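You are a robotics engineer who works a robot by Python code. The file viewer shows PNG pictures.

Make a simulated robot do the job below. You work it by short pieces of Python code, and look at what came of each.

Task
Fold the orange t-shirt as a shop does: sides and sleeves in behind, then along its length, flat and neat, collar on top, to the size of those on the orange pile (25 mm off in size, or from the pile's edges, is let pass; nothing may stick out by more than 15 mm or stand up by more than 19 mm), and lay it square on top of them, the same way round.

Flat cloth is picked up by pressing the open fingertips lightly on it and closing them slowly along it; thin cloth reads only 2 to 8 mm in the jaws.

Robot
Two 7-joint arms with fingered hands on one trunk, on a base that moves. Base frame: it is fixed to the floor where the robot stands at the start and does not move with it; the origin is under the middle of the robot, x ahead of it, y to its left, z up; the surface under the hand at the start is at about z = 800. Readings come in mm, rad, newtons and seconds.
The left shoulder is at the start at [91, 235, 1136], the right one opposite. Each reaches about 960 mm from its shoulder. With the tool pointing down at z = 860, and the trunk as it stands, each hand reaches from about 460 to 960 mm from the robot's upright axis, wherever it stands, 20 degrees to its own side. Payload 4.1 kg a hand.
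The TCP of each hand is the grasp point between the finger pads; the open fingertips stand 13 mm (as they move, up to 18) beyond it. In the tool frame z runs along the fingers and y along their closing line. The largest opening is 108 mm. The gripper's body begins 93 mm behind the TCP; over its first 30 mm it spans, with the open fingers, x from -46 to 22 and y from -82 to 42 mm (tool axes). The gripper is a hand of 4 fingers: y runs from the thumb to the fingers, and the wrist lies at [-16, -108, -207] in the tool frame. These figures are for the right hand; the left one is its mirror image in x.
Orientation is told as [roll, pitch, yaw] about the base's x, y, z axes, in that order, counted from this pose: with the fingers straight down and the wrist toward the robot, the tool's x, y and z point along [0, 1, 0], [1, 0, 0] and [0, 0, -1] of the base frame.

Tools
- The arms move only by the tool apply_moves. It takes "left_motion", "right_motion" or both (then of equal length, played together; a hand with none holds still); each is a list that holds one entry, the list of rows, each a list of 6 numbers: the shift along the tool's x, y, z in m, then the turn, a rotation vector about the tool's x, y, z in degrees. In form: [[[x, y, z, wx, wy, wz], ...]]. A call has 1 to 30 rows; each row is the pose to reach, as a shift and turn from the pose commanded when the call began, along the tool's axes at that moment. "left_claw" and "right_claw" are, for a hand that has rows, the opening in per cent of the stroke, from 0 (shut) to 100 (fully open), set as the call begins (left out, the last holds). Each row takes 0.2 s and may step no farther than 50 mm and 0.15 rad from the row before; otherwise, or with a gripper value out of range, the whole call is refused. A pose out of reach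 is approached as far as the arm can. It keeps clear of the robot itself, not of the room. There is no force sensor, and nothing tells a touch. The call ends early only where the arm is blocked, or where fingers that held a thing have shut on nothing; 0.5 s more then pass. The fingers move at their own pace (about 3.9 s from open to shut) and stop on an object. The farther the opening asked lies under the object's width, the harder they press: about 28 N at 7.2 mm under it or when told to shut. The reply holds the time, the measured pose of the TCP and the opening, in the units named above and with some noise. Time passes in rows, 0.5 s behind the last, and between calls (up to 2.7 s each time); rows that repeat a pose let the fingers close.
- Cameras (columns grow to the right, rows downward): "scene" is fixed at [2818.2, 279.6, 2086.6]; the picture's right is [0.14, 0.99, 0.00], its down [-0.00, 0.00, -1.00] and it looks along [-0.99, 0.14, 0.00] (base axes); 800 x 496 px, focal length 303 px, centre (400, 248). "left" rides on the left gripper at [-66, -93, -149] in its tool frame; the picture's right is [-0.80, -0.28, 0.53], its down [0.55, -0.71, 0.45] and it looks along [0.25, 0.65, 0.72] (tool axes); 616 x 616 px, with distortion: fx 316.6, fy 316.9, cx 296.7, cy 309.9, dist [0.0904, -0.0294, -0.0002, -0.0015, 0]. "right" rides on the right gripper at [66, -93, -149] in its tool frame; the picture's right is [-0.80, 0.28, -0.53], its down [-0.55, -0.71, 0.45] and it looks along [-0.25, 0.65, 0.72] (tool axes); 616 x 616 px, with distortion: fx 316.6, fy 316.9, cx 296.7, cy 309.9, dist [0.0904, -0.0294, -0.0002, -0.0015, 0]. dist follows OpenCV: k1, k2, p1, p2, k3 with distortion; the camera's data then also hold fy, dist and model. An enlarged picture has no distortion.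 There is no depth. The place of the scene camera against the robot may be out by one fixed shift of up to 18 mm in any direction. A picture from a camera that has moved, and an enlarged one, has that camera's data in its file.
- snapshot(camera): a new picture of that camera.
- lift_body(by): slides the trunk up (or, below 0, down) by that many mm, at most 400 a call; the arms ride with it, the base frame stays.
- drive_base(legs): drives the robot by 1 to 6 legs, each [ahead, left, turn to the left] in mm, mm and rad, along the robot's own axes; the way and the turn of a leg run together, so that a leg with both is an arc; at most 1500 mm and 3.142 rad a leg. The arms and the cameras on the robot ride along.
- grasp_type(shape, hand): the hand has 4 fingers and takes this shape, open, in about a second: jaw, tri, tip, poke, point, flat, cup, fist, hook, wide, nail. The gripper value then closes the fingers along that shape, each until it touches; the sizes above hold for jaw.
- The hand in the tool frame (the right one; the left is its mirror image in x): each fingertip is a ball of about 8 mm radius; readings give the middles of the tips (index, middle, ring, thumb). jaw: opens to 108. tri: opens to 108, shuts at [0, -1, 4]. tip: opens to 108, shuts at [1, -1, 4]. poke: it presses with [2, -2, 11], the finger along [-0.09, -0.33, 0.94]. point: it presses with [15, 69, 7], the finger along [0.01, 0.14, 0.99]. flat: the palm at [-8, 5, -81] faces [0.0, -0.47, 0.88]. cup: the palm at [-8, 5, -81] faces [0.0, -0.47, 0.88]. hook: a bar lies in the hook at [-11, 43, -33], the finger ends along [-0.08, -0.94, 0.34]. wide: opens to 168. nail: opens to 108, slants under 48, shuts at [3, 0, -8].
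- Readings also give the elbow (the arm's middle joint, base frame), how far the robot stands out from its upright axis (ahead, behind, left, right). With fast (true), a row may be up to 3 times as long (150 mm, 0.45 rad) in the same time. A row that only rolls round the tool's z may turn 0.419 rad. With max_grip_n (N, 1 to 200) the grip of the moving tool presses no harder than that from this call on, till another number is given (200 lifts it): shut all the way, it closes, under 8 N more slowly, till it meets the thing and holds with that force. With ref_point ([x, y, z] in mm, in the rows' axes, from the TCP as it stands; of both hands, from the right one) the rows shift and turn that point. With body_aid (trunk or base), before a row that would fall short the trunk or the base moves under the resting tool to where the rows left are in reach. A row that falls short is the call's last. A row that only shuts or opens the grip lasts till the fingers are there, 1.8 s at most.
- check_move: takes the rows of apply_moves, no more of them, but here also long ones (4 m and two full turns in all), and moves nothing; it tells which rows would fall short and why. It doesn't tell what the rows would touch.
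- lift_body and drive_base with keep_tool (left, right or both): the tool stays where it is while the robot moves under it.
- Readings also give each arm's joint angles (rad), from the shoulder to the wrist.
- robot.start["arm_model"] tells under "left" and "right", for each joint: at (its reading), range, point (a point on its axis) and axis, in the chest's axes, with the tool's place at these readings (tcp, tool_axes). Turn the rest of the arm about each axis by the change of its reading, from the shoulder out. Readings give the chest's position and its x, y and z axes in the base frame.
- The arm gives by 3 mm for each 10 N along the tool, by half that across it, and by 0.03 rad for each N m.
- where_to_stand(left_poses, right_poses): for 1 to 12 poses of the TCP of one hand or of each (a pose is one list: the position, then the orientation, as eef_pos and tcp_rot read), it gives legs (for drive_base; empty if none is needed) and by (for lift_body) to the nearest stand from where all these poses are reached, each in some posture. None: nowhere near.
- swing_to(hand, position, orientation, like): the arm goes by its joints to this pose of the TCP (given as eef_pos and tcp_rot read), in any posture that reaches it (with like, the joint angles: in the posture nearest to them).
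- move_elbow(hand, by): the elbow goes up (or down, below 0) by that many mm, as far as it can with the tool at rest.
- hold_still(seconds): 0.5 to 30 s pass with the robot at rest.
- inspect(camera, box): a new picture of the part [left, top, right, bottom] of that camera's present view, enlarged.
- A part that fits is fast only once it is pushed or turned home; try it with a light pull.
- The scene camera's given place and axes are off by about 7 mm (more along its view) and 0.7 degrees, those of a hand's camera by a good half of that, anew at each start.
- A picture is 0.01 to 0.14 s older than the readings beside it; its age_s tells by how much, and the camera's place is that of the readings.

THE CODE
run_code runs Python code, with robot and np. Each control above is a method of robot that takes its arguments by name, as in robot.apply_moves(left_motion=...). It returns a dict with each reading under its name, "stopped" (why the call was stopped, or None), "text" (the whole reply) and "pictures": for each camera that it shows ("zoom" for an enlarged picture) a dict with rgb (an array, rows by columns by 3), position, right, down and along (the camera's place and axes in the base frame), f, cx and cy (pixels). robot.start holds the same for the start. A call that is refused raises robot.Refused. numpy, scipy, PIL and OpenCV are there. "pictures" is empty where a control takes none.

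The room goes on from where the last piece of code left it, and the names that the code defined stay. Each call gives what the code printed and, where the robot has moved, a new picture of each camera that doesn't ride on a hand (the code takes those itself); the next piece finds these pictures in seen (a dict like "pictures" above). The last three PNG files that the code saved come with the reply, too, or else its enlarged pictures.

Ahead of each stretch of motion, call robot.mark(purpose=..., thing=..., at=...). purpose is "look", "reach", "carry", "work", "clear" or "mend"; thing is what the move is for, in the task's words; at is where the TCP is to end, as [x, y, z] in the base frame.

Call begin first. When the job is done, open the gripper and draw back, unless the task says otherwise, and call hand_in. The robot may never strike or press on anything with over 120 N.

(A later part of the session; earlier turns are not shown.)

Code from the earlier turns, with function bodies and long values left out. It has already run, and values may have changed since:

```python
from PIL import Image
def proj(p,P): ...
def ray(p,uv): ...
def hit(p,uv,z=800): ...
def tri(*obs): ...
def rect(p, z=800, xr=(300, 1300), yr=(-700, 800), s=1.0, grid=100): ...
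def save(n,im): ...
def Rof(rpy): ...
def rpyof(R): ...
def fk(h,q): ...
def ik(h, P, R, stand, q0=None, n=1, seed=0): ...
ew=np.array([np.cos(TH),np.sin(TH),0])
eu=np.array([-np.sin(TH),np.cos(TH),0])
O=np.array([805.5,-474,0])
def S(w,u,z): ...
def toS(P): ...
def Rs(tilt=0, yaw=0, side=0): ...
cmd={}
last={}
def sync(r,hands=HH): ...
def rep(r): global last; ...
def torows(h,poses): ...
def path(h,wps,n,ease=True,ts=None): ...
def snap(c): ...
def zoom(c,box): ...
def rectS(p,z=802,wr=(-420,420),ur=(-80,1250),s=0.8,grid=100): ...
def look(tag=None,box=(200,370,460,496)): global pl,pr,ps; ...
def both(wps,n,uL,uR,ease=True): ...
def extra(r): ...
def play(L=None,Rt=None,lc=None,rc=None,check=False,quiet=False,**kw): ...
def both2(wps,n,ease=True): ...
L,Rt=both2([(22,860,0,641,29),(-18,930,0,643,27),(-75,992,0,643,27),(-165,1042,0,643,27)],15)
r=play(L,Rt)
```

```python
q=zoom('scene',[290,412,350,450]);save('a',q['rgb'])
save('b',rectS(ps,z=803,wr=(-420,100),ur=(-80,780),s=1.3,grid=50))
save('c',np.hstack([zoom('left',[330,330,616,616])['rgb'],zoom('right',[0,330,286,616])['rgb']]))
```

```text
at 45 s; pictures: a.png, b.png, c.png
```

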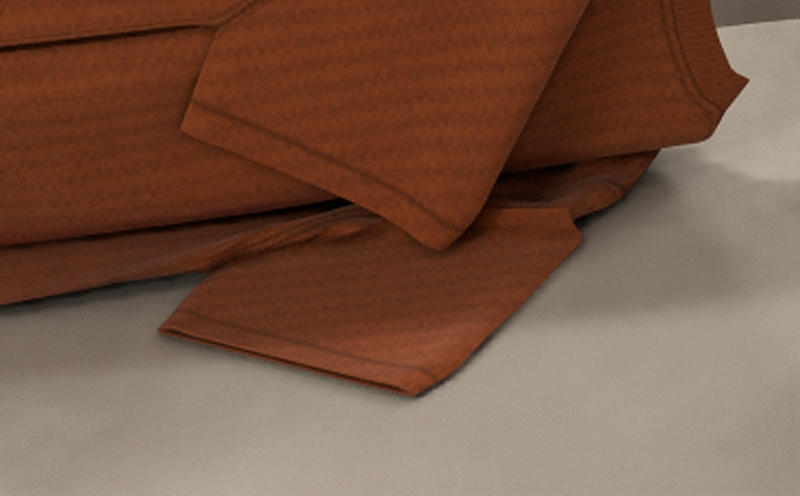

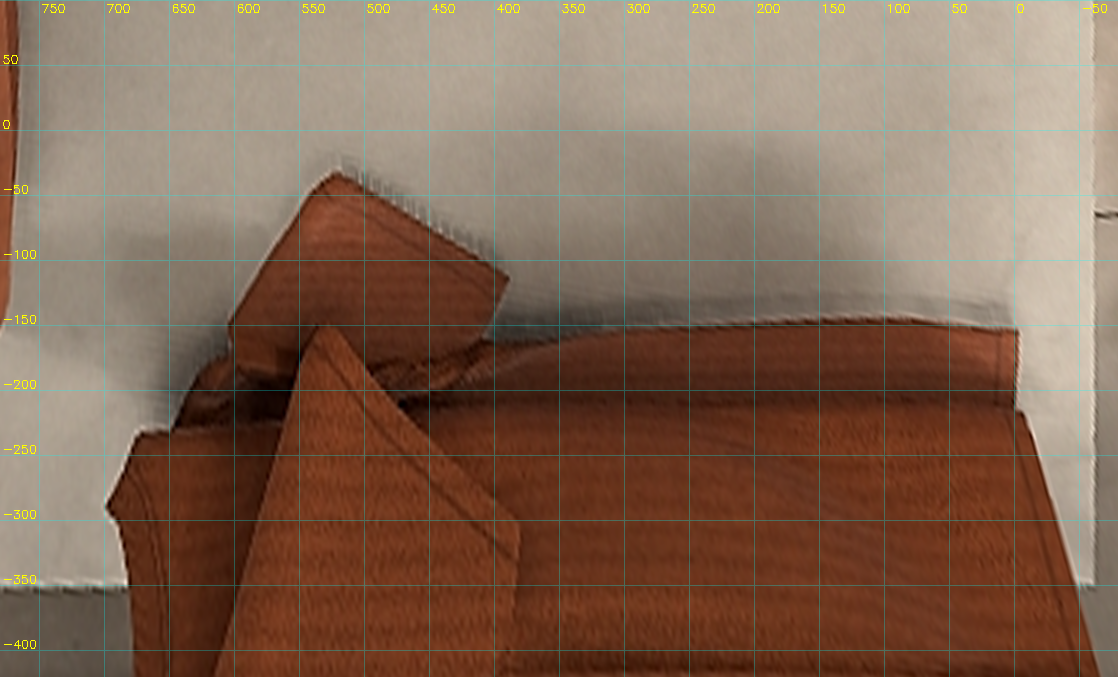

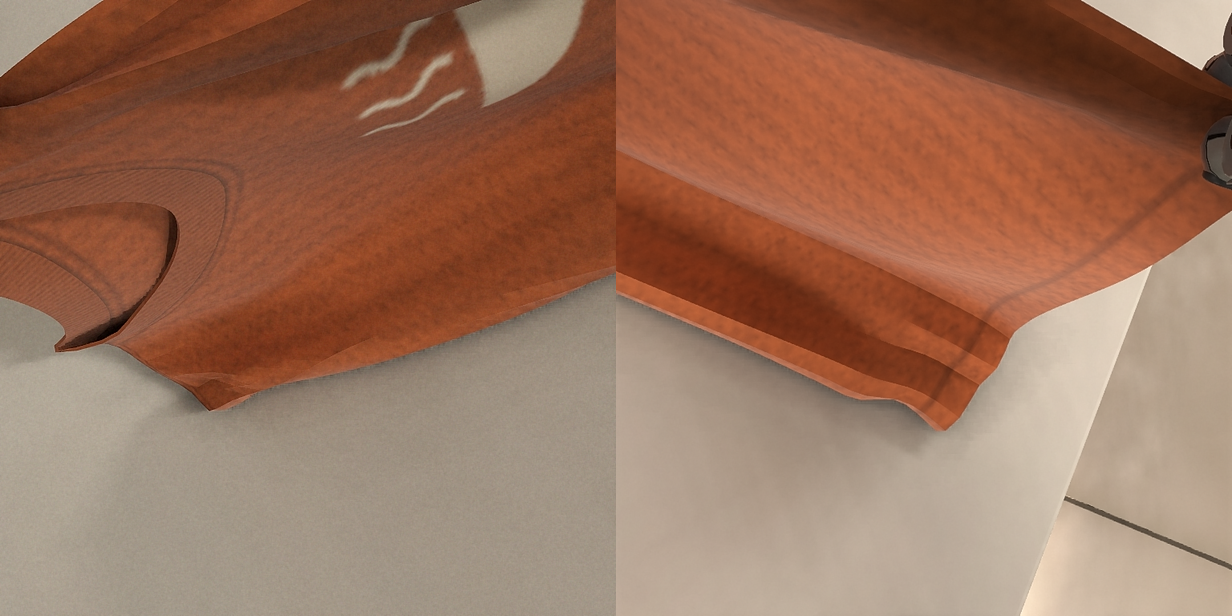

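```python
for zz in (803,815,830):
    print(zz,'L corner',toS(hit(pl,(428,517),zz)),'L mid',toS(hit(pl,(610,461),zz)),'R corner',toS(hit(pr,(154,527),zz)),'R mid',toS(hit(pr,(5,470),zz)))
print('collar near tip',toS(tri((pl,(354,486)),(ps,(451,257)))[0]),tri((pl,(354,486)),(ps,(451,257)))[1])
print('collar far tip',toS(tri((pl,(268,465)),(ps,(447,191)))[0]),tri((pl,(268,465)),(ps,(447,191)))[1])
def hitu(p,uv,u):
    o,d=ray(p,uv);t=(u-(o-O)@eu)/(d@eu);return toS(o+t*d)
def hitw(p,uv,w):
    o,d=ray(p,uv);t=(w-(o-O)@ew)/(d@ew);return toS(o+t*d)
print('hem profile (u=5)')
for uv in [(296,418),(270,436),(230,455),(190,478),(183,490),(175,503),(163,517),(154,527)]: print(uv,hitu(pr,uv,5))
for uv in [(127,220),(127,260),(132,261),(132,309),(126,326)]: print(uv,hitu(ps,uv,-1), hitw(ps,uv,-160))
print('sleeve tip',hitw(ps,(378,297),-150),hitw(ps,(378,297),-120))
```

```text
803 L corner [-227.9  663.4  803. ] L mid [-238.7  506.3  803. ] R corner [-240.3   11.   803. ] R mid [-241.4  144.2  803. ]
815 L corner [-228.7  660.6  815. ] L mid [-239.2  508.4  815. ] R corner [-240.9   13.5  815. ] R mid [-242.   142.6  815. ]
830 L corner [-229.8  657.2  830. ] L mid [-239.8  511.   830. ] R corner [-241.7   16.7  830. ] R mid [-242.7  140.6  830. ]
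collar near tip [-188.3  699.4  857.7] [3.9, 3.9]
collar far tip [-189.1  688.8 1014.1] [2.9, 2.9]
hem profile (u=5)
(296, 418) [-177.     5.  1012.7]
(270, 436) [-183.3    5.   982.1]
(230, 455) [-187.2    5.   915. ]
(190, 478) [-197.2    5.   822.6]
(183, 490) [-207.7    5.   818.1]
(175, 503) [-218.7    5.   811.7]
(163, 517) [-230.3    5.   791.4]
(154, 527) [-238.8    5.   774.7]
(127, 220) [-1.5530e+02 -1.0000e+00  1.0336e+03] [-160.    -2.3 1031.3]
(127, 260) [-155.9   -1.   946.3] [-160.    -2.2  944.1]
(132, 261) [-192.    -1.   924.3] [-160.     7.9  940.8]
(132, 309) [-192.7   -1.   817.7] [-160.     8.1  836.1]
(126, 326) [-149.8   -1.   806.5] [-160.    -3.9  800.6]
sleeve tip [-150.   530.   804.4] [-120.   531.3  821.8]
at 45 s; pictures: none, as the robot has not moved
```

```python
pts=[(-150,1165,0),(-215,1120,-8),(-275,1055,-15),(-200,985,-15),(-115,903,-15),(-15,824,-20)]
for ws,us,zs in [(-711,335,1121),(-760,290,1121),(-780,280,1121),(-760,260,1121),(-780,280,1200)]:
    b=S(ws,us,0);st=(b[0],b[1],0.062,zs)
    ql=last['left_joint angles'];qr=last['right_joint angles'];print(ws,us,zs)
    for w,z,t in pts:
        a=ik('left',S(w,643,z),Rs(t),st,ql);c=ik('right',S(w,27,z),Rs(t),st,qr);ql=a[1];qr=c[1]
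        print('  ',w,z,t,a[0],a[1],c[0],c[1])
print(toS([75.5,-184.2,0]))
```

```text
-711 335 1121
   -150 1165 0 0.0 [ 2.35  1.58 -1.95  2.23  1.57 -1.14  1.09] 0.0 [ 1.15  1.2  -0.24  1.8  -1.87  1.9  -2.51]
   -215 1120 -8 0.0 [ 2.36  1.66 -1.97  2.38  1.65 -1.22  1.12] 0.0 [ 1.02  1.25 -0.19  1.95 -1.73  1.96 -2.4 ]
   -275 1055 -15 16.9 [ 2.72  1.62 -2.52  2.46  1.71 -1.07  1.11] 0.0 [ 0.82  1.29 -0.13  2.12 -1.65  1.95 -2.3 ]
   -200 985 -15 0.0 [ 2.39  1.44 -2.51  2.38  1.41 -0.82  1.26] 0.0 [ 0.77  1.18 -0.27  1.97 -1.87  1.81 -2.43]
   -115 903 -15 0.0 [ 2.08  1.22 -2.44  2.12  1.29 -0.62  1.33] 0.0 [ 0.77  1.04 -0.4   1.73 -2.06  1.65 -2.58]
   -15 824 -20 0.0 [ 1.77  0.97 -2.23  1.63  1.66 -0.62  0.95] 0.0 [ 0.89  0.82 -0.51  1.23 -2.17  1.52 -2.83]
-760 290 1121
   -150 1165 0 0.0 [ 2.27  1.55 -1.96  2.04  1.6  -1.08  0.92] 0.0 [ 1.26  1.05 -0.34  1.69 -1.99  1.9  -2.51]
   -215 1120 -8 0.0 [ 2.28  1.64 -1.98  2.2   1.66 -1.17  0.95] 0.0 [ 1.17  1.12 -0.35  1.84 -1.84  1.96 -2.38]
   -275 1055 -15 0.0 [ 2.24  1.73 -2.03  2.37  1.63 -1.19  1.  ] 0.0 [ 1.01  1.16 -0.33  2.01 -1.74  1.96 -2.26]
   -200 985 -15 0.0 [ 2.03  1.53 -2.08  2.19  1.49 -0.96  1.03] 0.0 [ 0.95  1.07 -0.44  1.85 -1.93  1.8  -2.4 ]
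   -115 903 -15 0.0 [ 1.81  1.3  -2.09  1.91  1.43 -0.77  1.02] 0.0 [ 0.93  0.94 -0.55  1.58 -2.09  1.62 -2.56]
   -15 824 -20 0.0 [ 1.57  0.98 -1.92  1.34  1.72 -0.81  0.67] 0.0 [ 1.04  0.71 -0.62  1.   -2.18  1.45 -2.84]
-780 280 1121
   -150 1165 0 0.0 [ 2.24  1.52 -1.95  1.97  1.61 -1.06  0.87] 0.0 [ 1.29  1.01 -0.36  1.63 -2.03  1.88 -2.53]
   -215 1120 -8 0.0 [ 2.25  1.61 -1.98  2.13  1.66 -1.15  0.9 ] 0.0 [ 1.2   1.07 -0.37  1.79 -1.88  1.96 -2.4 ]
   -275 1055 -15 0.0 [ 2.21  1.7  -2.03  2.3   1.64 -1.16  0.96] 0.0 [ 1.05  1.11 -0.37  1.96 -1.78  1.96 -2.27]
   -200 985 -15 0.0 [ 2.01  1.5  -2.08  2.12  1.52 -0.95  0.98] 0.0 [ 0.99  1.03 -0.48  1.79 -1.96  1.8  -2.42]
   -115 903 -15 0.0 [ 1.8   1.27 -2.07  1.83  1.5  -0.77  0.94] 0.0 [ 0.97  0.9  -0.57  1.5  -2.11  1.61 -2.58]
   -15 824 -20 0.0 [ 1.54  0.93 -1.88  1.21  1.78 -0.85  0.56] 0.0 [ 1.09  0.66 -0.62  0.88 -2.19  1.43 -2.88]
-760 260 1121
   -150 1165 0 0.0 [ 2.26  1.6  -1.96  2.01  1.62 -1.08  0.84] 0.0 [ 1.3   1.   -0.37  1.7  -2.02  1.92 -2.45]
   -215 1120 -8 0.0 [ 2.27  1.69 -1.98  2.16  1.66 -1.18  0.86] 0.0 [ 1.23  1.08 -0.42  1.85 -1.84  1.96 -2.3 ]
   -275 1055 -15 0.0 [ 2.23  1.78 -2.03  2.33  1.64 -1.2   0.91] 0.0 [ 1.09  1.11 -0.42  2.03 -1.74  1.96 -2.17]
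   -200 985 -15 0.0 [ 2.02  1.58 -2.09  2.16  1.51 -0.96  0.94] 0.0 [ 1.02  1.04 -0.52  1.86 -1.93  1.8  -2.32]
   -115 903 -15 0.0 [ 1.8   1.34 -2.09  1.88  1.47 -0.76  0.93] 0.0 [ 0.98  0.92 -0.62  1.58 -2.09  1.61 -2.49]
   -15 824 -20 0.0 [ 1.55  1.   -1.91  1.3   1.75 -0.82  0.58] 0.0 [ 1.07  0.69 -0.68  1.01 -2.16  1.45 -2.78]
-780 280 1200
   -150 1165 0 0.0 [ 2.14  1.54 -2.05  2.07  1.43 -0.91  1.01] 0.0 [ 1.12  1.02 -0.37  1.75 -2.07  1.79 -2.48]
   -215 1120 -8 0.0 [ 2.14  1.62 -2.08  2.22  1.47 -0.99  1.02] 0.0 [ 1.02  1.05 -0.36  1.89 -1.97  1.87 -2.38]
   -275 1055 -15 0.0 [ 2.07  1.67 -2.15  2.36  1.41 -1.    1.07] 0.0 [ 0.86  1.07 -0.36  2.04 -1.91  1.88 -2.29]
   -200 985 -15 0.0 [ 1.87  1.45 -2.15  2.13  1.31 -0.8   1.12] 0.0 [ 0.83  0.98 -0.47  1.82 -2.08  1.71 -2.44]
   -115 903 -15 0.0 [ 1.67  1.2  -2.12  1.79  1.33 -0.64  1.08] 0.0 [ 0.85  0.84 -0.56  1.48 -2.21  1.51 -2.61]
   -15 824 -20 0.0 [ 1.4   0.85 -1.85  1.11  1.72 -0.77  0.55] 0.0 [ 1.01  0.58 -0.58  0.79 -2.27  1.31 -2.94]
[-710.3  335.2    0. ]
at 45 s; pictures: none, as the robot has not moved
```

```python
robot.mark(purpose='mend',thing='orange t-shirt, shake the pleat out of the near sleeve',at=[float(v) for v in S(-155,27,1160)])
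r=robot.drive_base(legs=[[-60.0,-55.0,0.0]],keep_tool='both'); extra(r); rep(r); sync(r)
L,Rt=both2([(-155,1160,0,642,28)],7)
play(L,Rt,check=True)
r=play(L,Rt)
look()
save('c',zoom('scene',[225,380,360,464])['rgb'])
```

```text
t 48.2 stopped None base [22.3, -240.7, 0.065] chest z 1121.3
left S [-162.5  642.3 1043.9] err [ 0.6 -0.7  1.9] rot [0.002, 0.004, 0.065] w 0.0 elbow [193.0, 328.0, 1311.0]
   tips [[-9.8, 2.4, 4.5], [6.0, 6.1, 6.4], [27.0, 0.3, 0.3], [-1.3, -10.1, 3.6]] q [2.117, 1.597, -2.112, 2.197, 1.276, -0.878, 1.121]
right S [-166.1   28.  1041.5] err [ 0.9  1.1 -0.5] rot [0.003, -0.002, 0.061] w 0.0 elbow [397.0, -739.0, 1086.0]
   tips [[9.2, 4.2, 4.8], [-5.8, 7.1, 5.1], [-27.2, -0.3, 0.2], [1.0, -11.2, 4.5]] q [1.007, 1.065, -0.363, 1.906, -2.066, 1.745, -2.389]
every row is in reach
left fingertips at the last pose, as now bent (base frame): [[614.0, 147.0, 1156.0], [617.0, 163.0, 1154.0], [610.0, 184.0, 1160.0], [602.0, 155.0, 1156.0]]
right fingertips at the last pose, as now bent (base frame): [[650.0, -447.0, 1155.0], [654.0, -462.0, 1155.0], [648.0, -483.0, 1159.0], [635.0, -456.0, 1156.0]]
t 50.3 stopped None base [22.3, -240.7, 0.065] chest z 1121.9
left S [-153.2  641.4 1159.9] err [-0.2 -0.6 -0.1] rot [0.002, 0.004, 0.065] w 0.0 elbow [189.0, 312.0, 1344.0]
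   tips [[-9.8, 2.4, 4.5], [6.0, 6.1, 6.4], [27.0, 0.3, 0.3], [-1.3, -10.1, 3.6]] q [2.297, 1.56, -2.004, 2.033, 1.599, -1.063, 0.902]
right S [-156.9   27.9 1159.4] err [ 0.2 -0.1 -0.6] rot [0.003, -0.002, 0.061] w 0.0 elbow [407.0, -729.0, 1190.0]
   tips [[9.2, 4.2, 4.8], [-5.8, 7.1, 5.1], [-27.2, -0.3, 0.2], [1.0, -11.2, 4.5]] q [1.346, 1.154, -0.532, 1.712, -1.88, 1.768, -2.421]
at 52 s; pictures: scene, a.png, b.png, c.png
```

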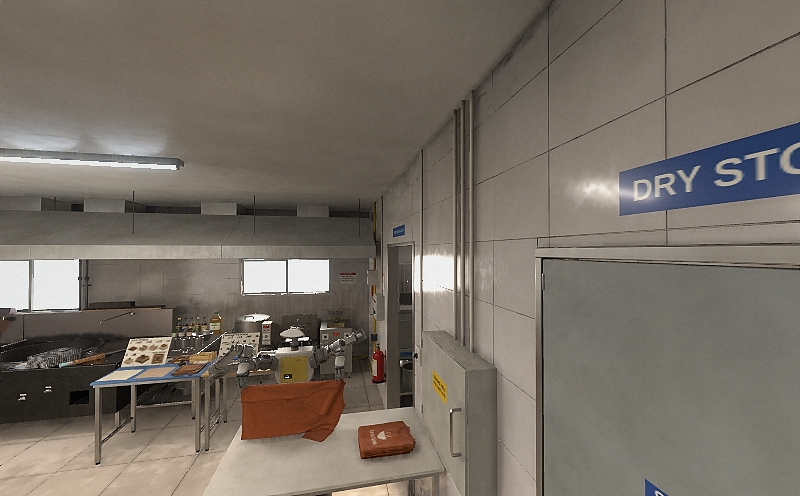

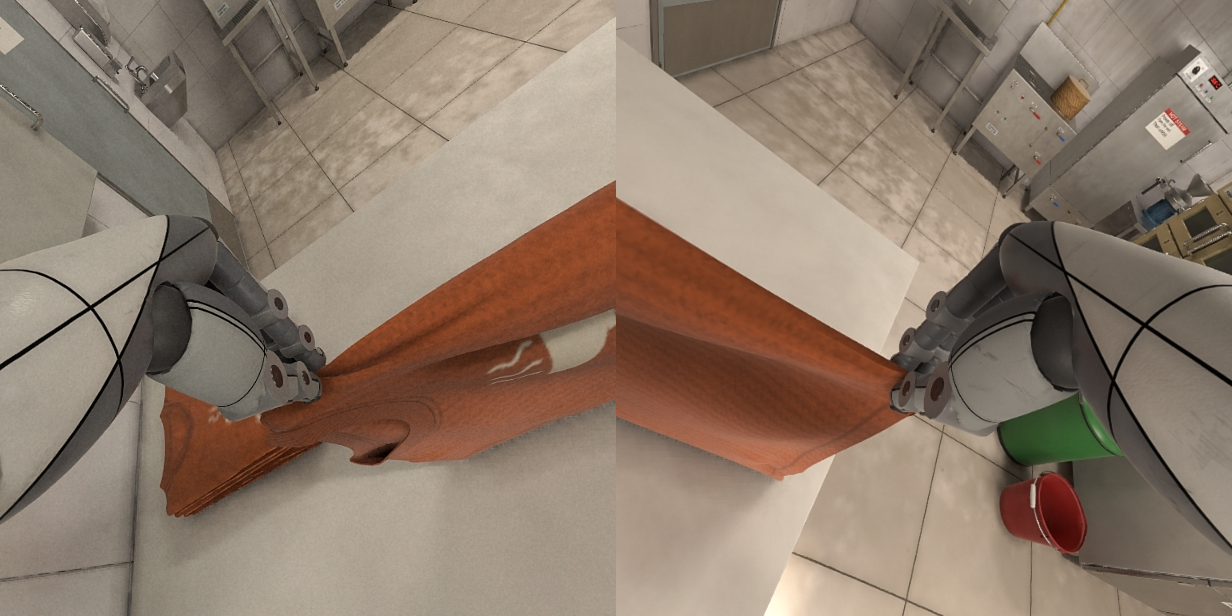

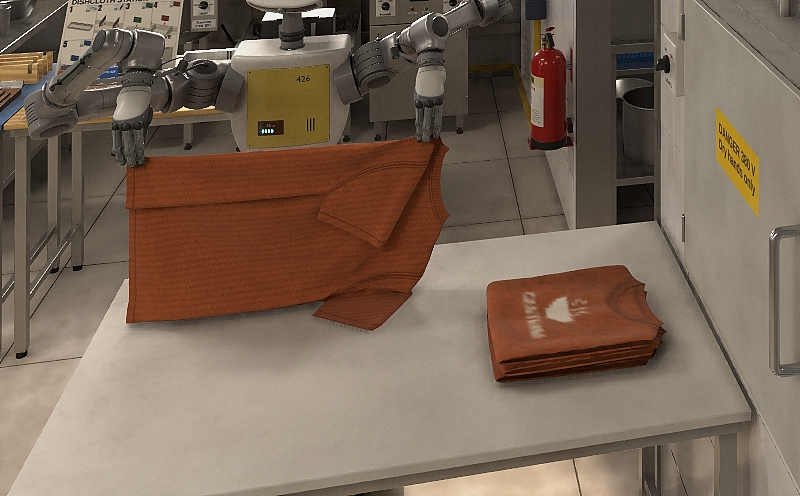

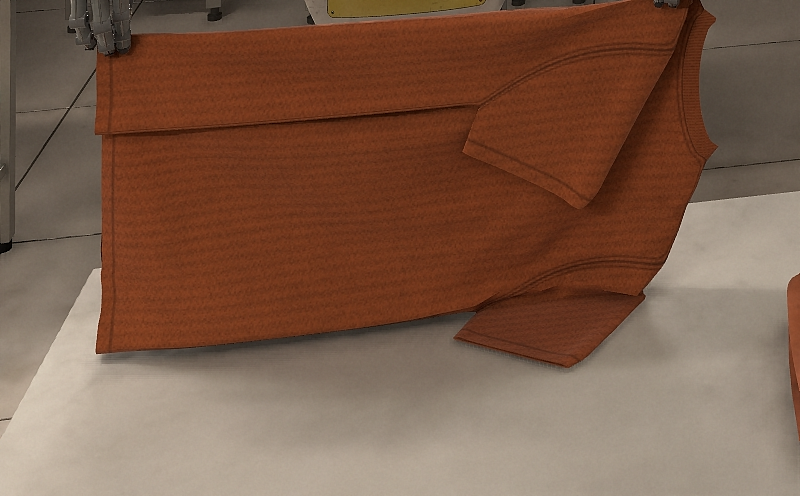

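```python
save('d',zoom('scene',[290,412,350,450])['rgb'])
L,Rt=both2([(-215,1160,-5,642,28)],4)
r=play(L,Rt)
look()
save('c',np.vstack([np.array(Image.open('d.png')),zoom('scene',[290,412,350,450])['rgb']]))
```

```text
t 52.9 stopped None base [22.3, -240.7, 0.065] chest z 1121.3
left S [-213.6  641.8 1159.5] err [-0.6 -0.2 -0.5] rot [-0.002, 0.084, 0.061] w 0.0 elbow [156.0, 326.1, 1333.0]
   tips [[-9.8, 2.4, 4.5], [6.0, 6.1, 6.4], [27.0, 0.3, 0.3], [-1.3, -10.1, 3.6]] q [2.368, 1.655, -1.988, 2.145, 1.686, -1.194, 0.895]
right S [-217.2   27.8 1160.2] err [-0.2 -0.2  0.2] rot [0.0, 0.084, 0.065] w 0.0 elbow [378.0, -750.0, 1219.0]
   tips [[9.2, 4.2, 4.8], [-5.8, 7.1, 5.1], [-27.2, -0.3, 0.2], [1.0, -11.2, 4.5]] q [1.414, 1.271, -0.637, 1.817, -1.691, 1.773, -2.323]
at 55 s; pictures: scene, a.png, b.png, c.png
```

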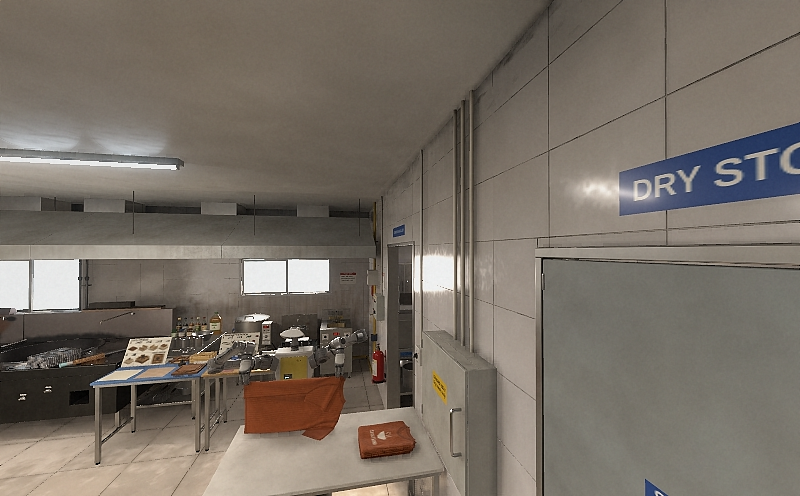

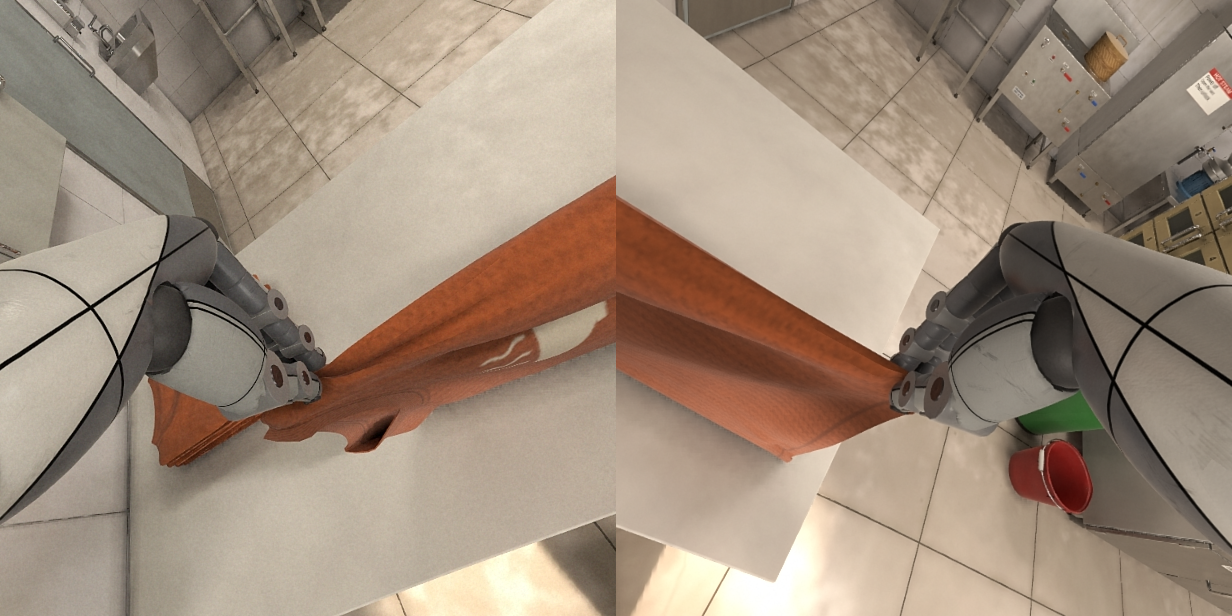

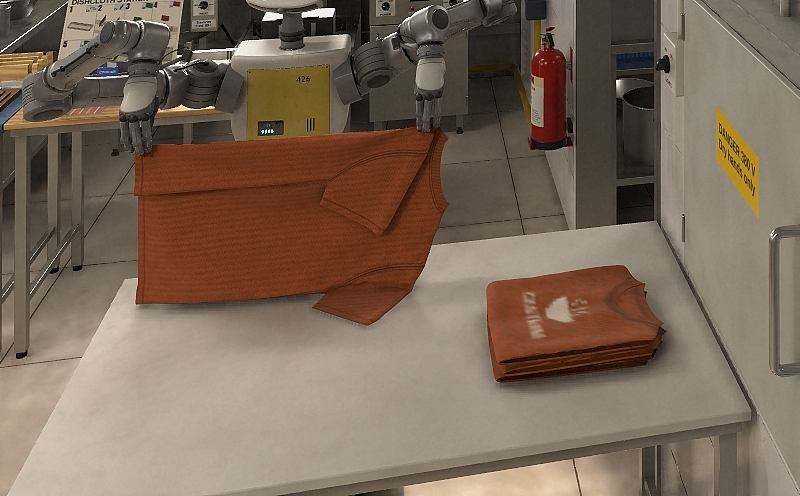

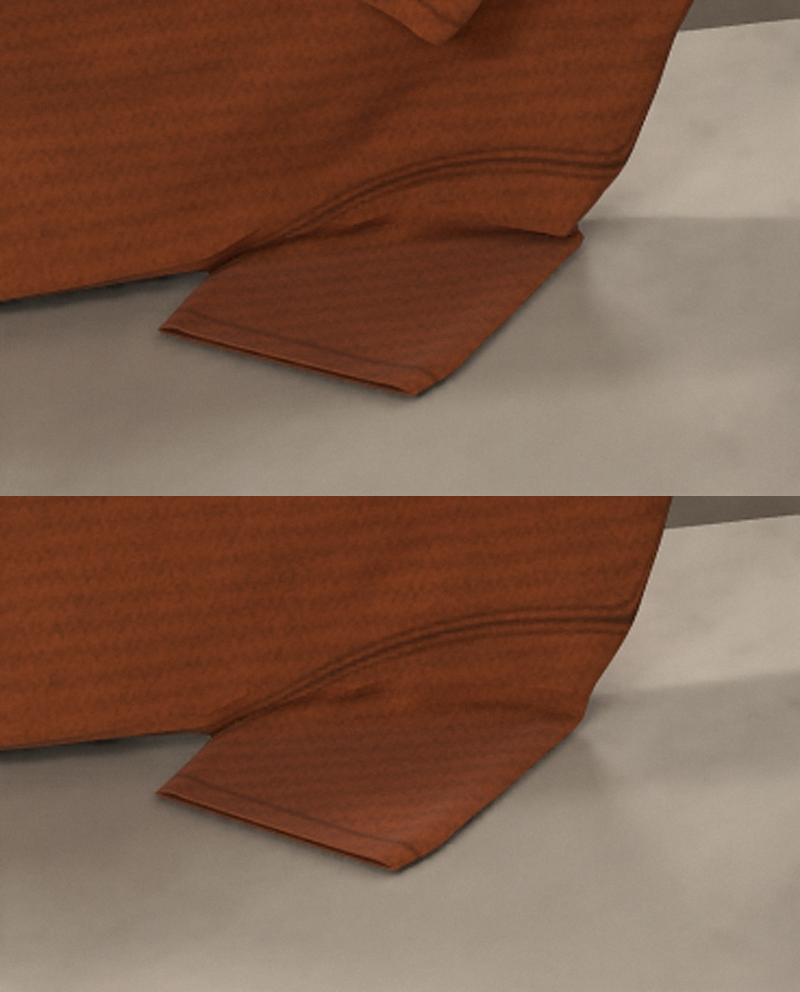

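```python
print('hem corner',toS(tri((pr,(174,461)),(ps,(135,304)))[0]),tri((pr,(174,461)),(ps,(135,304)))[1], hitu(ps,(135,304),-1))
print('armpit',toS(hit(ps,(327,291),804)),'sleeve low',toS(hit(ps,(312,307),803)),'tip',toS(hit(ps,(369,325),803)))
save('a',rectS(ps,z=803,wr=(-420,100),ur=(-80,780),s=1.3,grid=50))
save('b',zoom('scene',[235,412,315,450])['rgb'])
```

```text
hem corner [-244.1   -3.8  798.7] [5.2, 5.2] [-214.9   -1.   815.6]
armpit [-198.6  413.4  804. ] sleeve low [-144.1  386.2  803. ] tip [-51.6 515.3 803. ]
at 55 s; pictures: a.png, b.png
```

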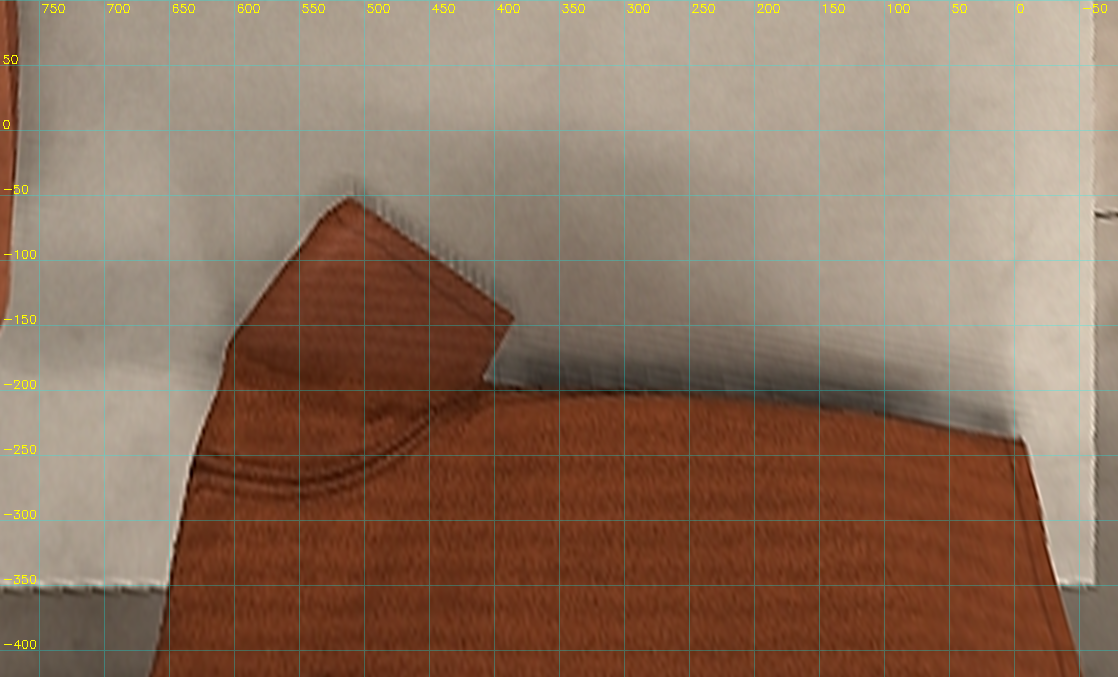

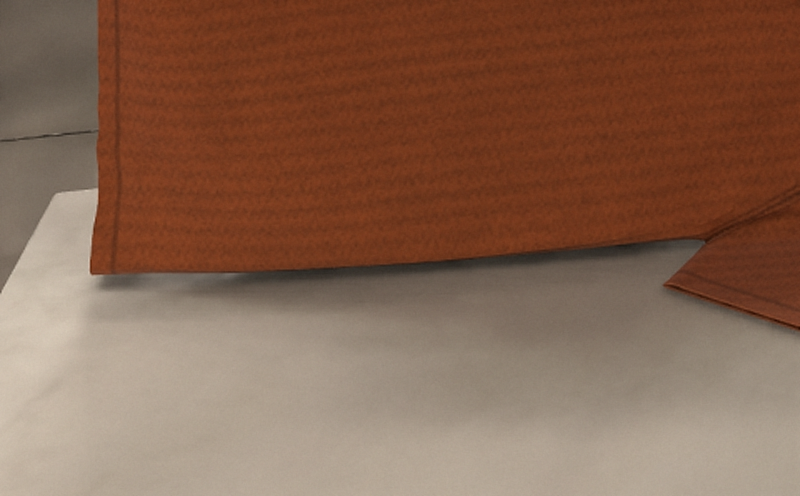

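```python
robot.mark(purpose='work',thing='orange t-shirt, lay the near side flat underneath',at=[float(v) for v in S(-298,27,1048)])
L,Rt=both2([(-190,1172,-3,642,28),(-165,1176,0,642,28)],4)
r=play(L,Rt,quiet=True)
L,Rt=both2([(-190,1148,-3,642,28),(-245,1100,-9,642,28),(-297,1050,-14,642,28)],11)
play(L,Rt,check=True)
r=play(L,Rt)
look()
save('c',zoom('scene',[225,385,360,469])['rgb'])
```

```text
every row is in reach
left fingertips at the last pose, as now bent (base frame): [[472.0, 138.0, 1045.0], [474.0, 154.0, 1043.0], [468.0, 175.0, 1050.0], [460.0, 146.0, 1048.0]]
right fingertips at the last pose, as now bent (base frame): [[507.0, -456.0, 1044.0], [511.0, -471.0, 1043.0], [506.0, -492.0, 1049.0], [493.0, -465.0, 1049.0]]
t 59.4 stopped None base [22.3, -240.7, 0.065] chest z 1122.1
left S [-295.9  641.5 1050.1] err [-0.9 -0.6  0.1] rot [0.0, 0.243, 0.066] w 0.0 elbow [123.0, 349.0, 1291.0]
   tips [[-9.8, 2.4, 4.5], [6.0, 6.1, 6.4], [27.0, 0.3, 0.3], [-1.3, -10.1, 3.6]] q [2.239, 1.798, -2.033, 2.417, 1.593, -1.197, 1.005]
right S [-299.    27.9 1050.3] err [-0.  -0.1  0.3] rot [0.002, 0.239, 0.061] w 0.0 elbow [343.0, -786.0, 1182.0]
   tips [[8.9, 2.5, 5.3], [-6.4, 6.7, 5.3], [-27.2, -0.3, 0.2], [0.3, -11.0, 3.5]] q [1.189, 1.365, -0.646, 2.105, -1.614, 1.695, -2.145]
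at 61 s; pictures: scene, a.png, b.png, c.png
```

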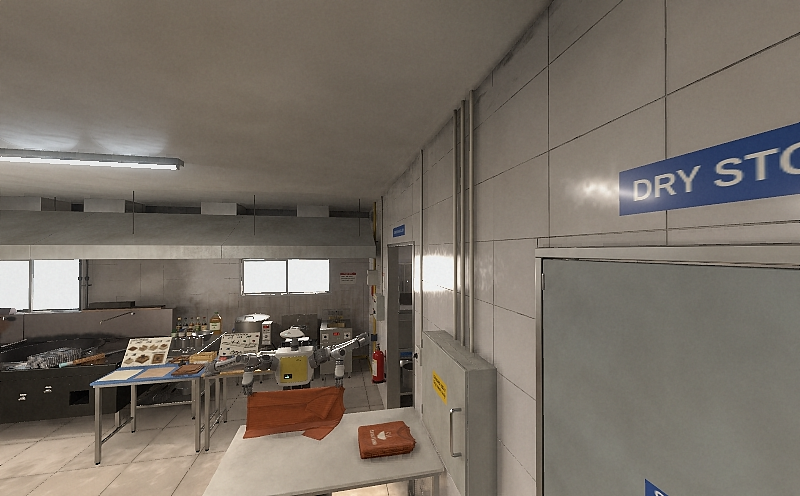

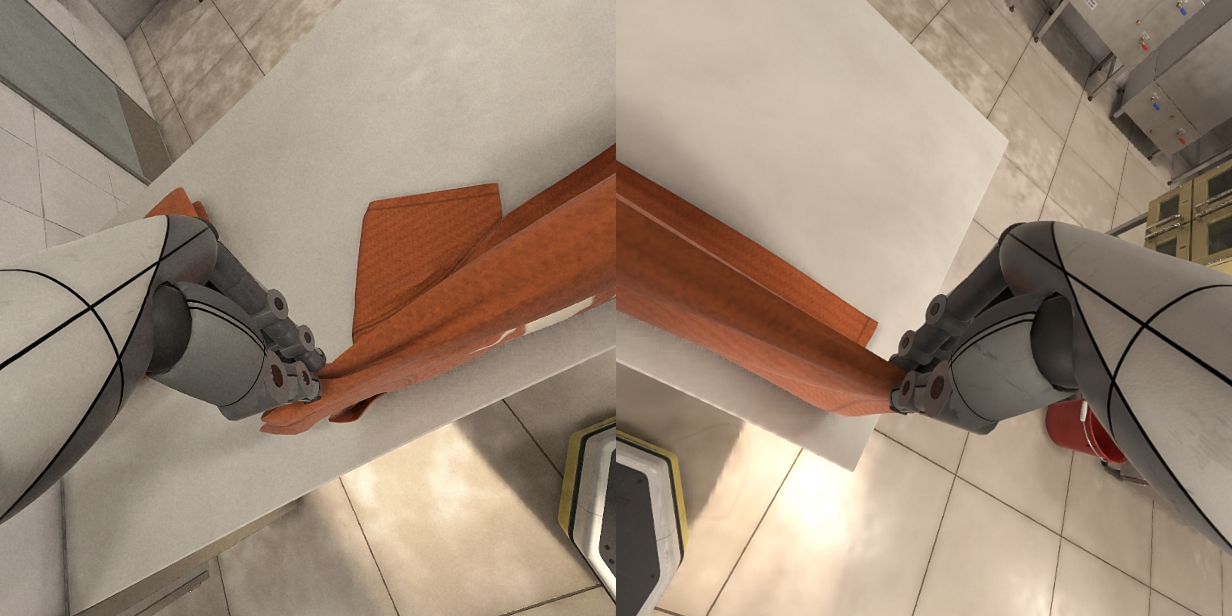

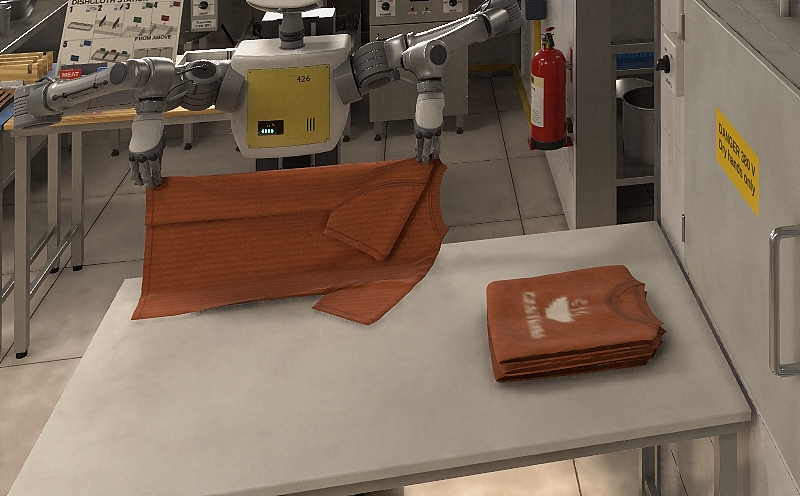

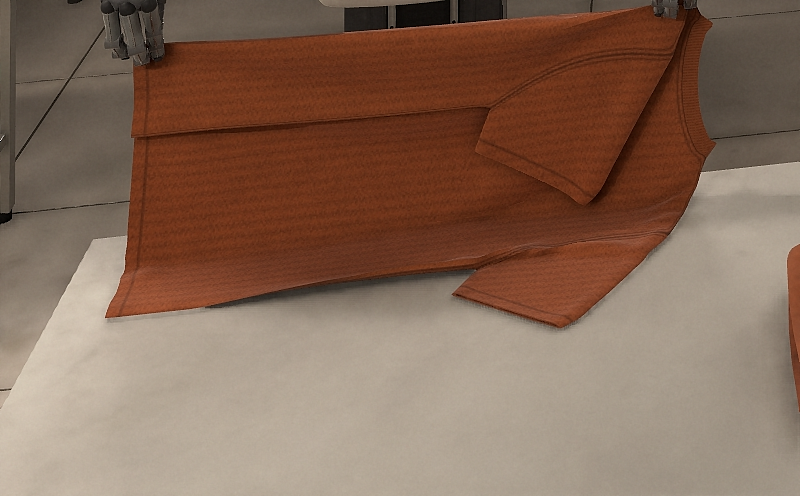

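```python
save('a',zoom('scene',[255,420,335,452])['rgb'])
save('b',rectS(ps,z=803,wr=(-420,100),ur=(-80,780),s=1.3,grid=50))
save('c',np.hstack([rectS(pl,z=803,wr=(-420,100),ur=(330,780),s=1.3,grid=50),rectS(pr,z=803,wr=(-420,100),ur=(-80,330),s=1.3,grid=50)]))
```

```text
at 61 s; pictures: a.png, b.png, c.png
```

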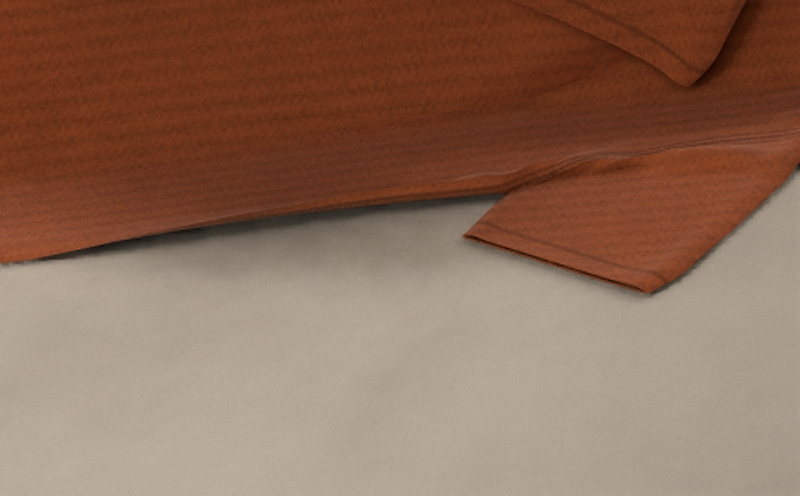

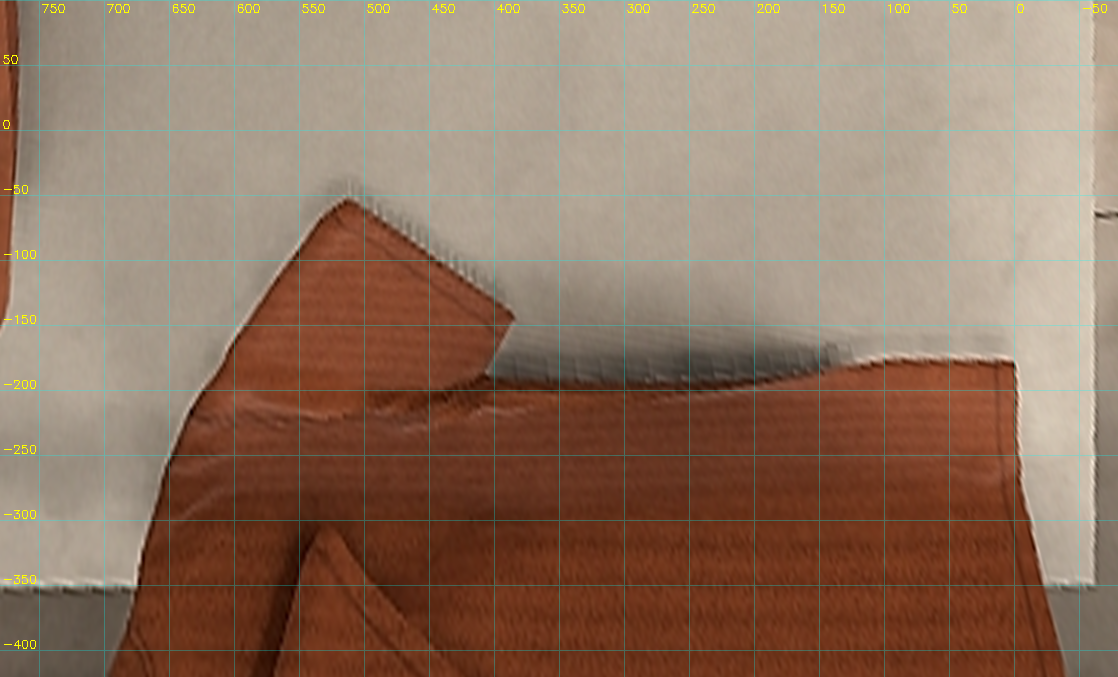

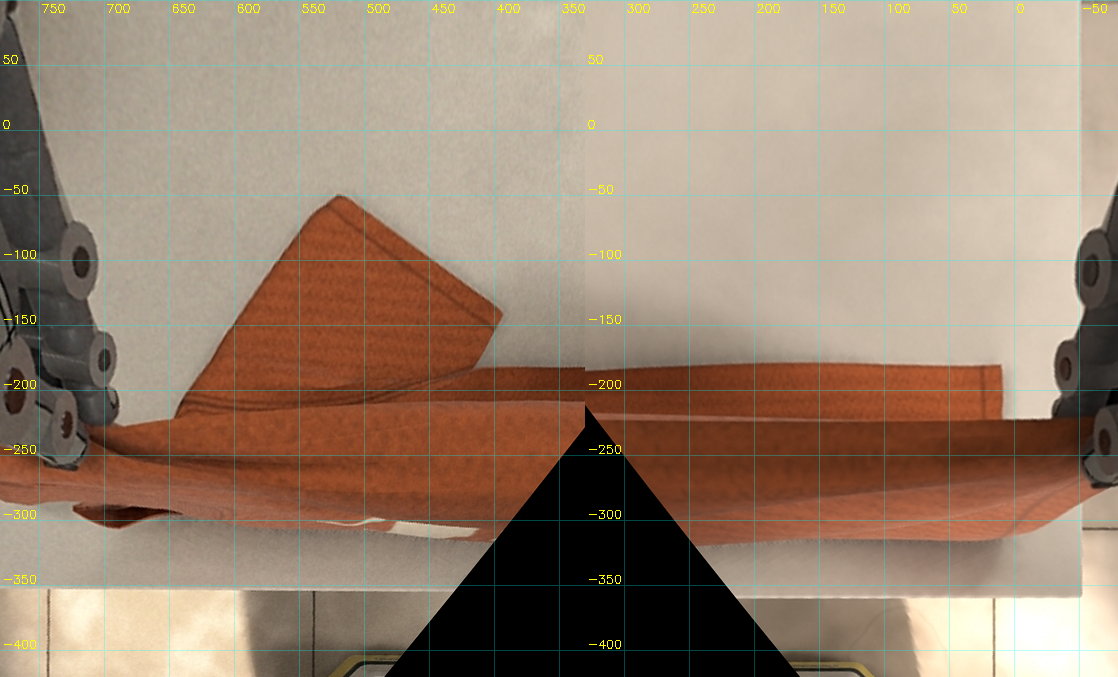

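```python
robot.mark(purpose='work',thing='orange t-shirt, fold the far side and sleeve behind',at=[float(v) for v in S(-40,28,824)])
L,Rt=both2([(-295,1030,-15,642,28),(-265,1002,-15,642,28),(-142,903,-16,642,28),(-42,824,-20,642,28)],22)
play(L,Rt,check=True)
L2,R2=L,Rt
r=play(L2[:11],R2[:11])
look()
save('c',zoom('scene',[225,395,360,479])['rgb'])
```

```text
every row is in reach
left fingertips at the last pose, as now bent (base frame): [[726.0, 154.0, 820.0], [728.0, 170.0, 817.0], [723.0, 191.0, 824.0], [714.0, 162.0, 824.0]]
right fingertips at the last pose, as now bent (base frame): [[760.0, -440.0, 818.0], [764.0, -455.0, 817.0], [761.0, -476.0, 823.0], [747.0, -450.0, 824.0]]
t 63.8 stopped None base [22.3, -240.7, 0.065] chest z 1121.5
left S [-173.3  641.7  929.1] err [-0.6 -0.3  0.3] rot [0.002, 0.274, 0.065] w 0.0 elbow [256.0, 313.0, 1291.0]
   tips [[-9.8, 2.4, 4.5], [6.0, 6.1, 6.4], [27.0, 0.3, 0.3], [-1.3, -10.1, 3.6]] q [1.901, 1.442, -2.105, 2.086, 1.414, -0.848, 1.045]
right S [-177.4   27.7  929.3] err [-0.6 -0.3  0.5] rot [0.0, 0.276, 0.063] w 0.0 elbow [391.0, -748.0, 1110.0]
   tips [[9.9, 2.9, 4.9], [-6.6, 5.9, 6.0], [-27.2, -0.3, 0.2], [-0.1, -11.2, 4.7]] q [1.08, 1.148, -0.808, 1.772, -1.876, 1.518, -2.347]
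at 65 s; pictures: scene, a.png, b.png, c.png
```

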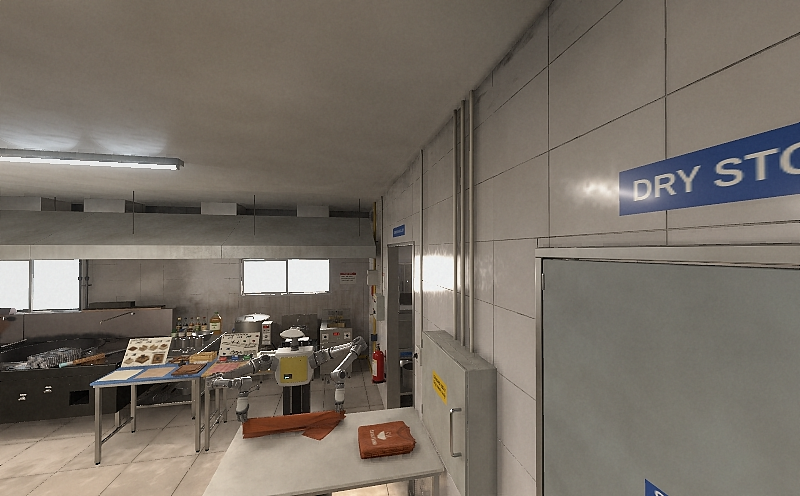

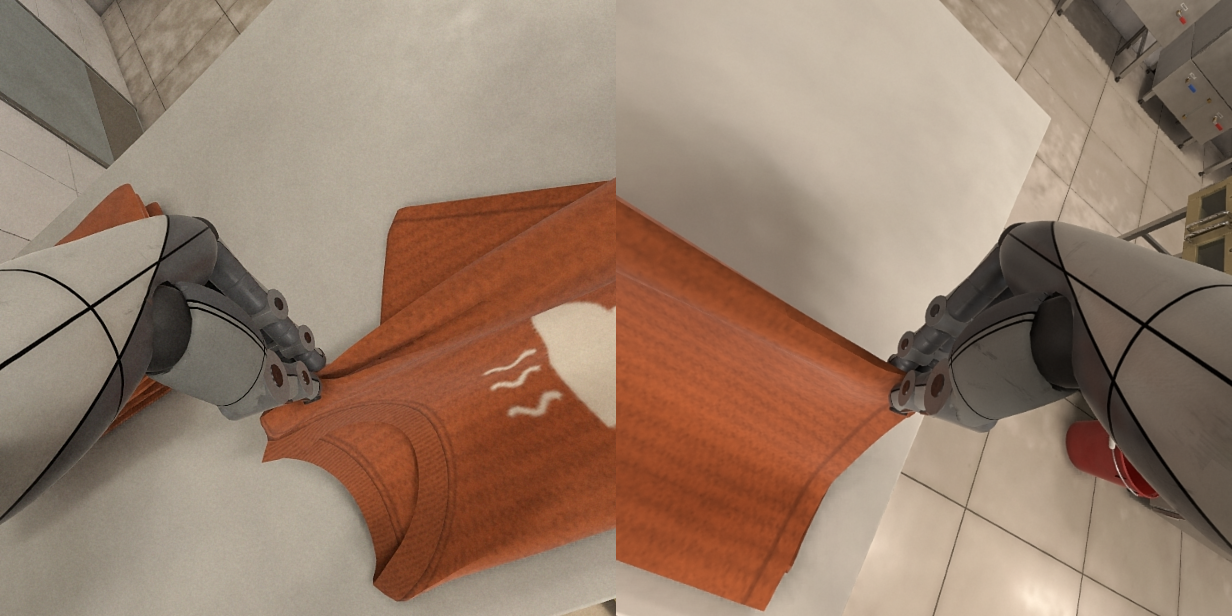

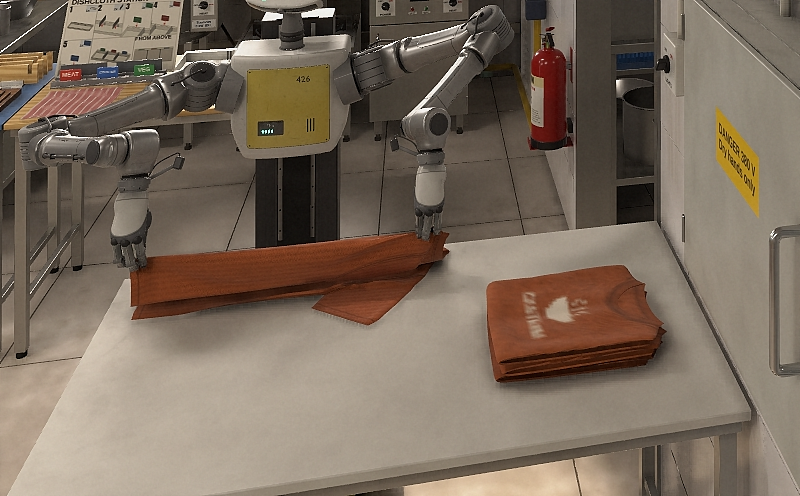

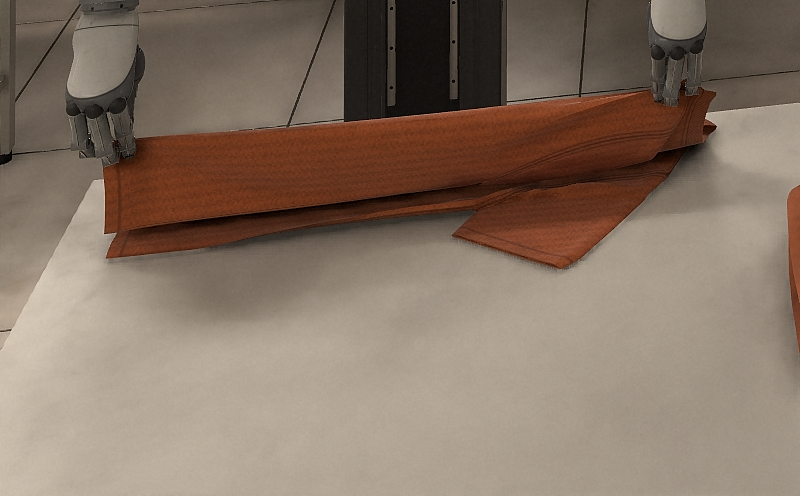

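```python
print('near fold',toS(hit(pr,(149,610),812)),toS(hit(pr,(5,559),812)),toS(hit(pl,(400,601),812)),toS(hit(pl,(610,529),812)))
r=play(L2[11:],R2[11:])
look()
save('c',np.hstack([rectS(pl,z=812,wr=(-420,100),ur=(330,780),s=1.3,grid=50),rectS(pr,z=812,wr=(-420,100),ur=(-80,330),s=1.3,grid=50)]))
save('d',rectS(ps,z=812,wr=(-420,100),ur=(-80,780),s=1.3,grid=50))
```

```text
near fold [-331.4    5.4  812. ] [-330.7   99.4  812. ] [-316.7  687.8  812. ] [-318.3  547.4  812. ]
t 67.3 stopped None base [22.3, -240.7, 0.065] chest z 1121.4
left S [-39.6 641.4 824. ] err [ 0.4 -0.6  0. ] rot [0.0, 0.344, 0.065] w 0.0 elbow [387.0, 236.0, 1218.0]
   tips [[-9.8, 2.4, 4.5], [6.0, 6.1, 6.4], [27.0, 0.3, 0.3], [-1.3, -10.1, 3.6]] q [1.632, 1.03, -2.023, 1.457, 1.702, -0.744, 0.726]
right S [-43.9  28.1 824. ] err [ 0.1  0.1 -0. ] rot [0.002, 0.346, 0.061] w 0.0 elbow [452.0, -659.0, 1059.0]
   tips [[9.9, 2.9, 4.9], [-6.6, 5.9, 6.0], [-27.2, -0.3, 0.2], [-0.1, -11.2, 4.7]] q [1.117, 0.841, -0.915, 1.136, -1.958, 1.347, -2.679]
at 68 s; pictures: scene, b.png, c.png, d.png
```

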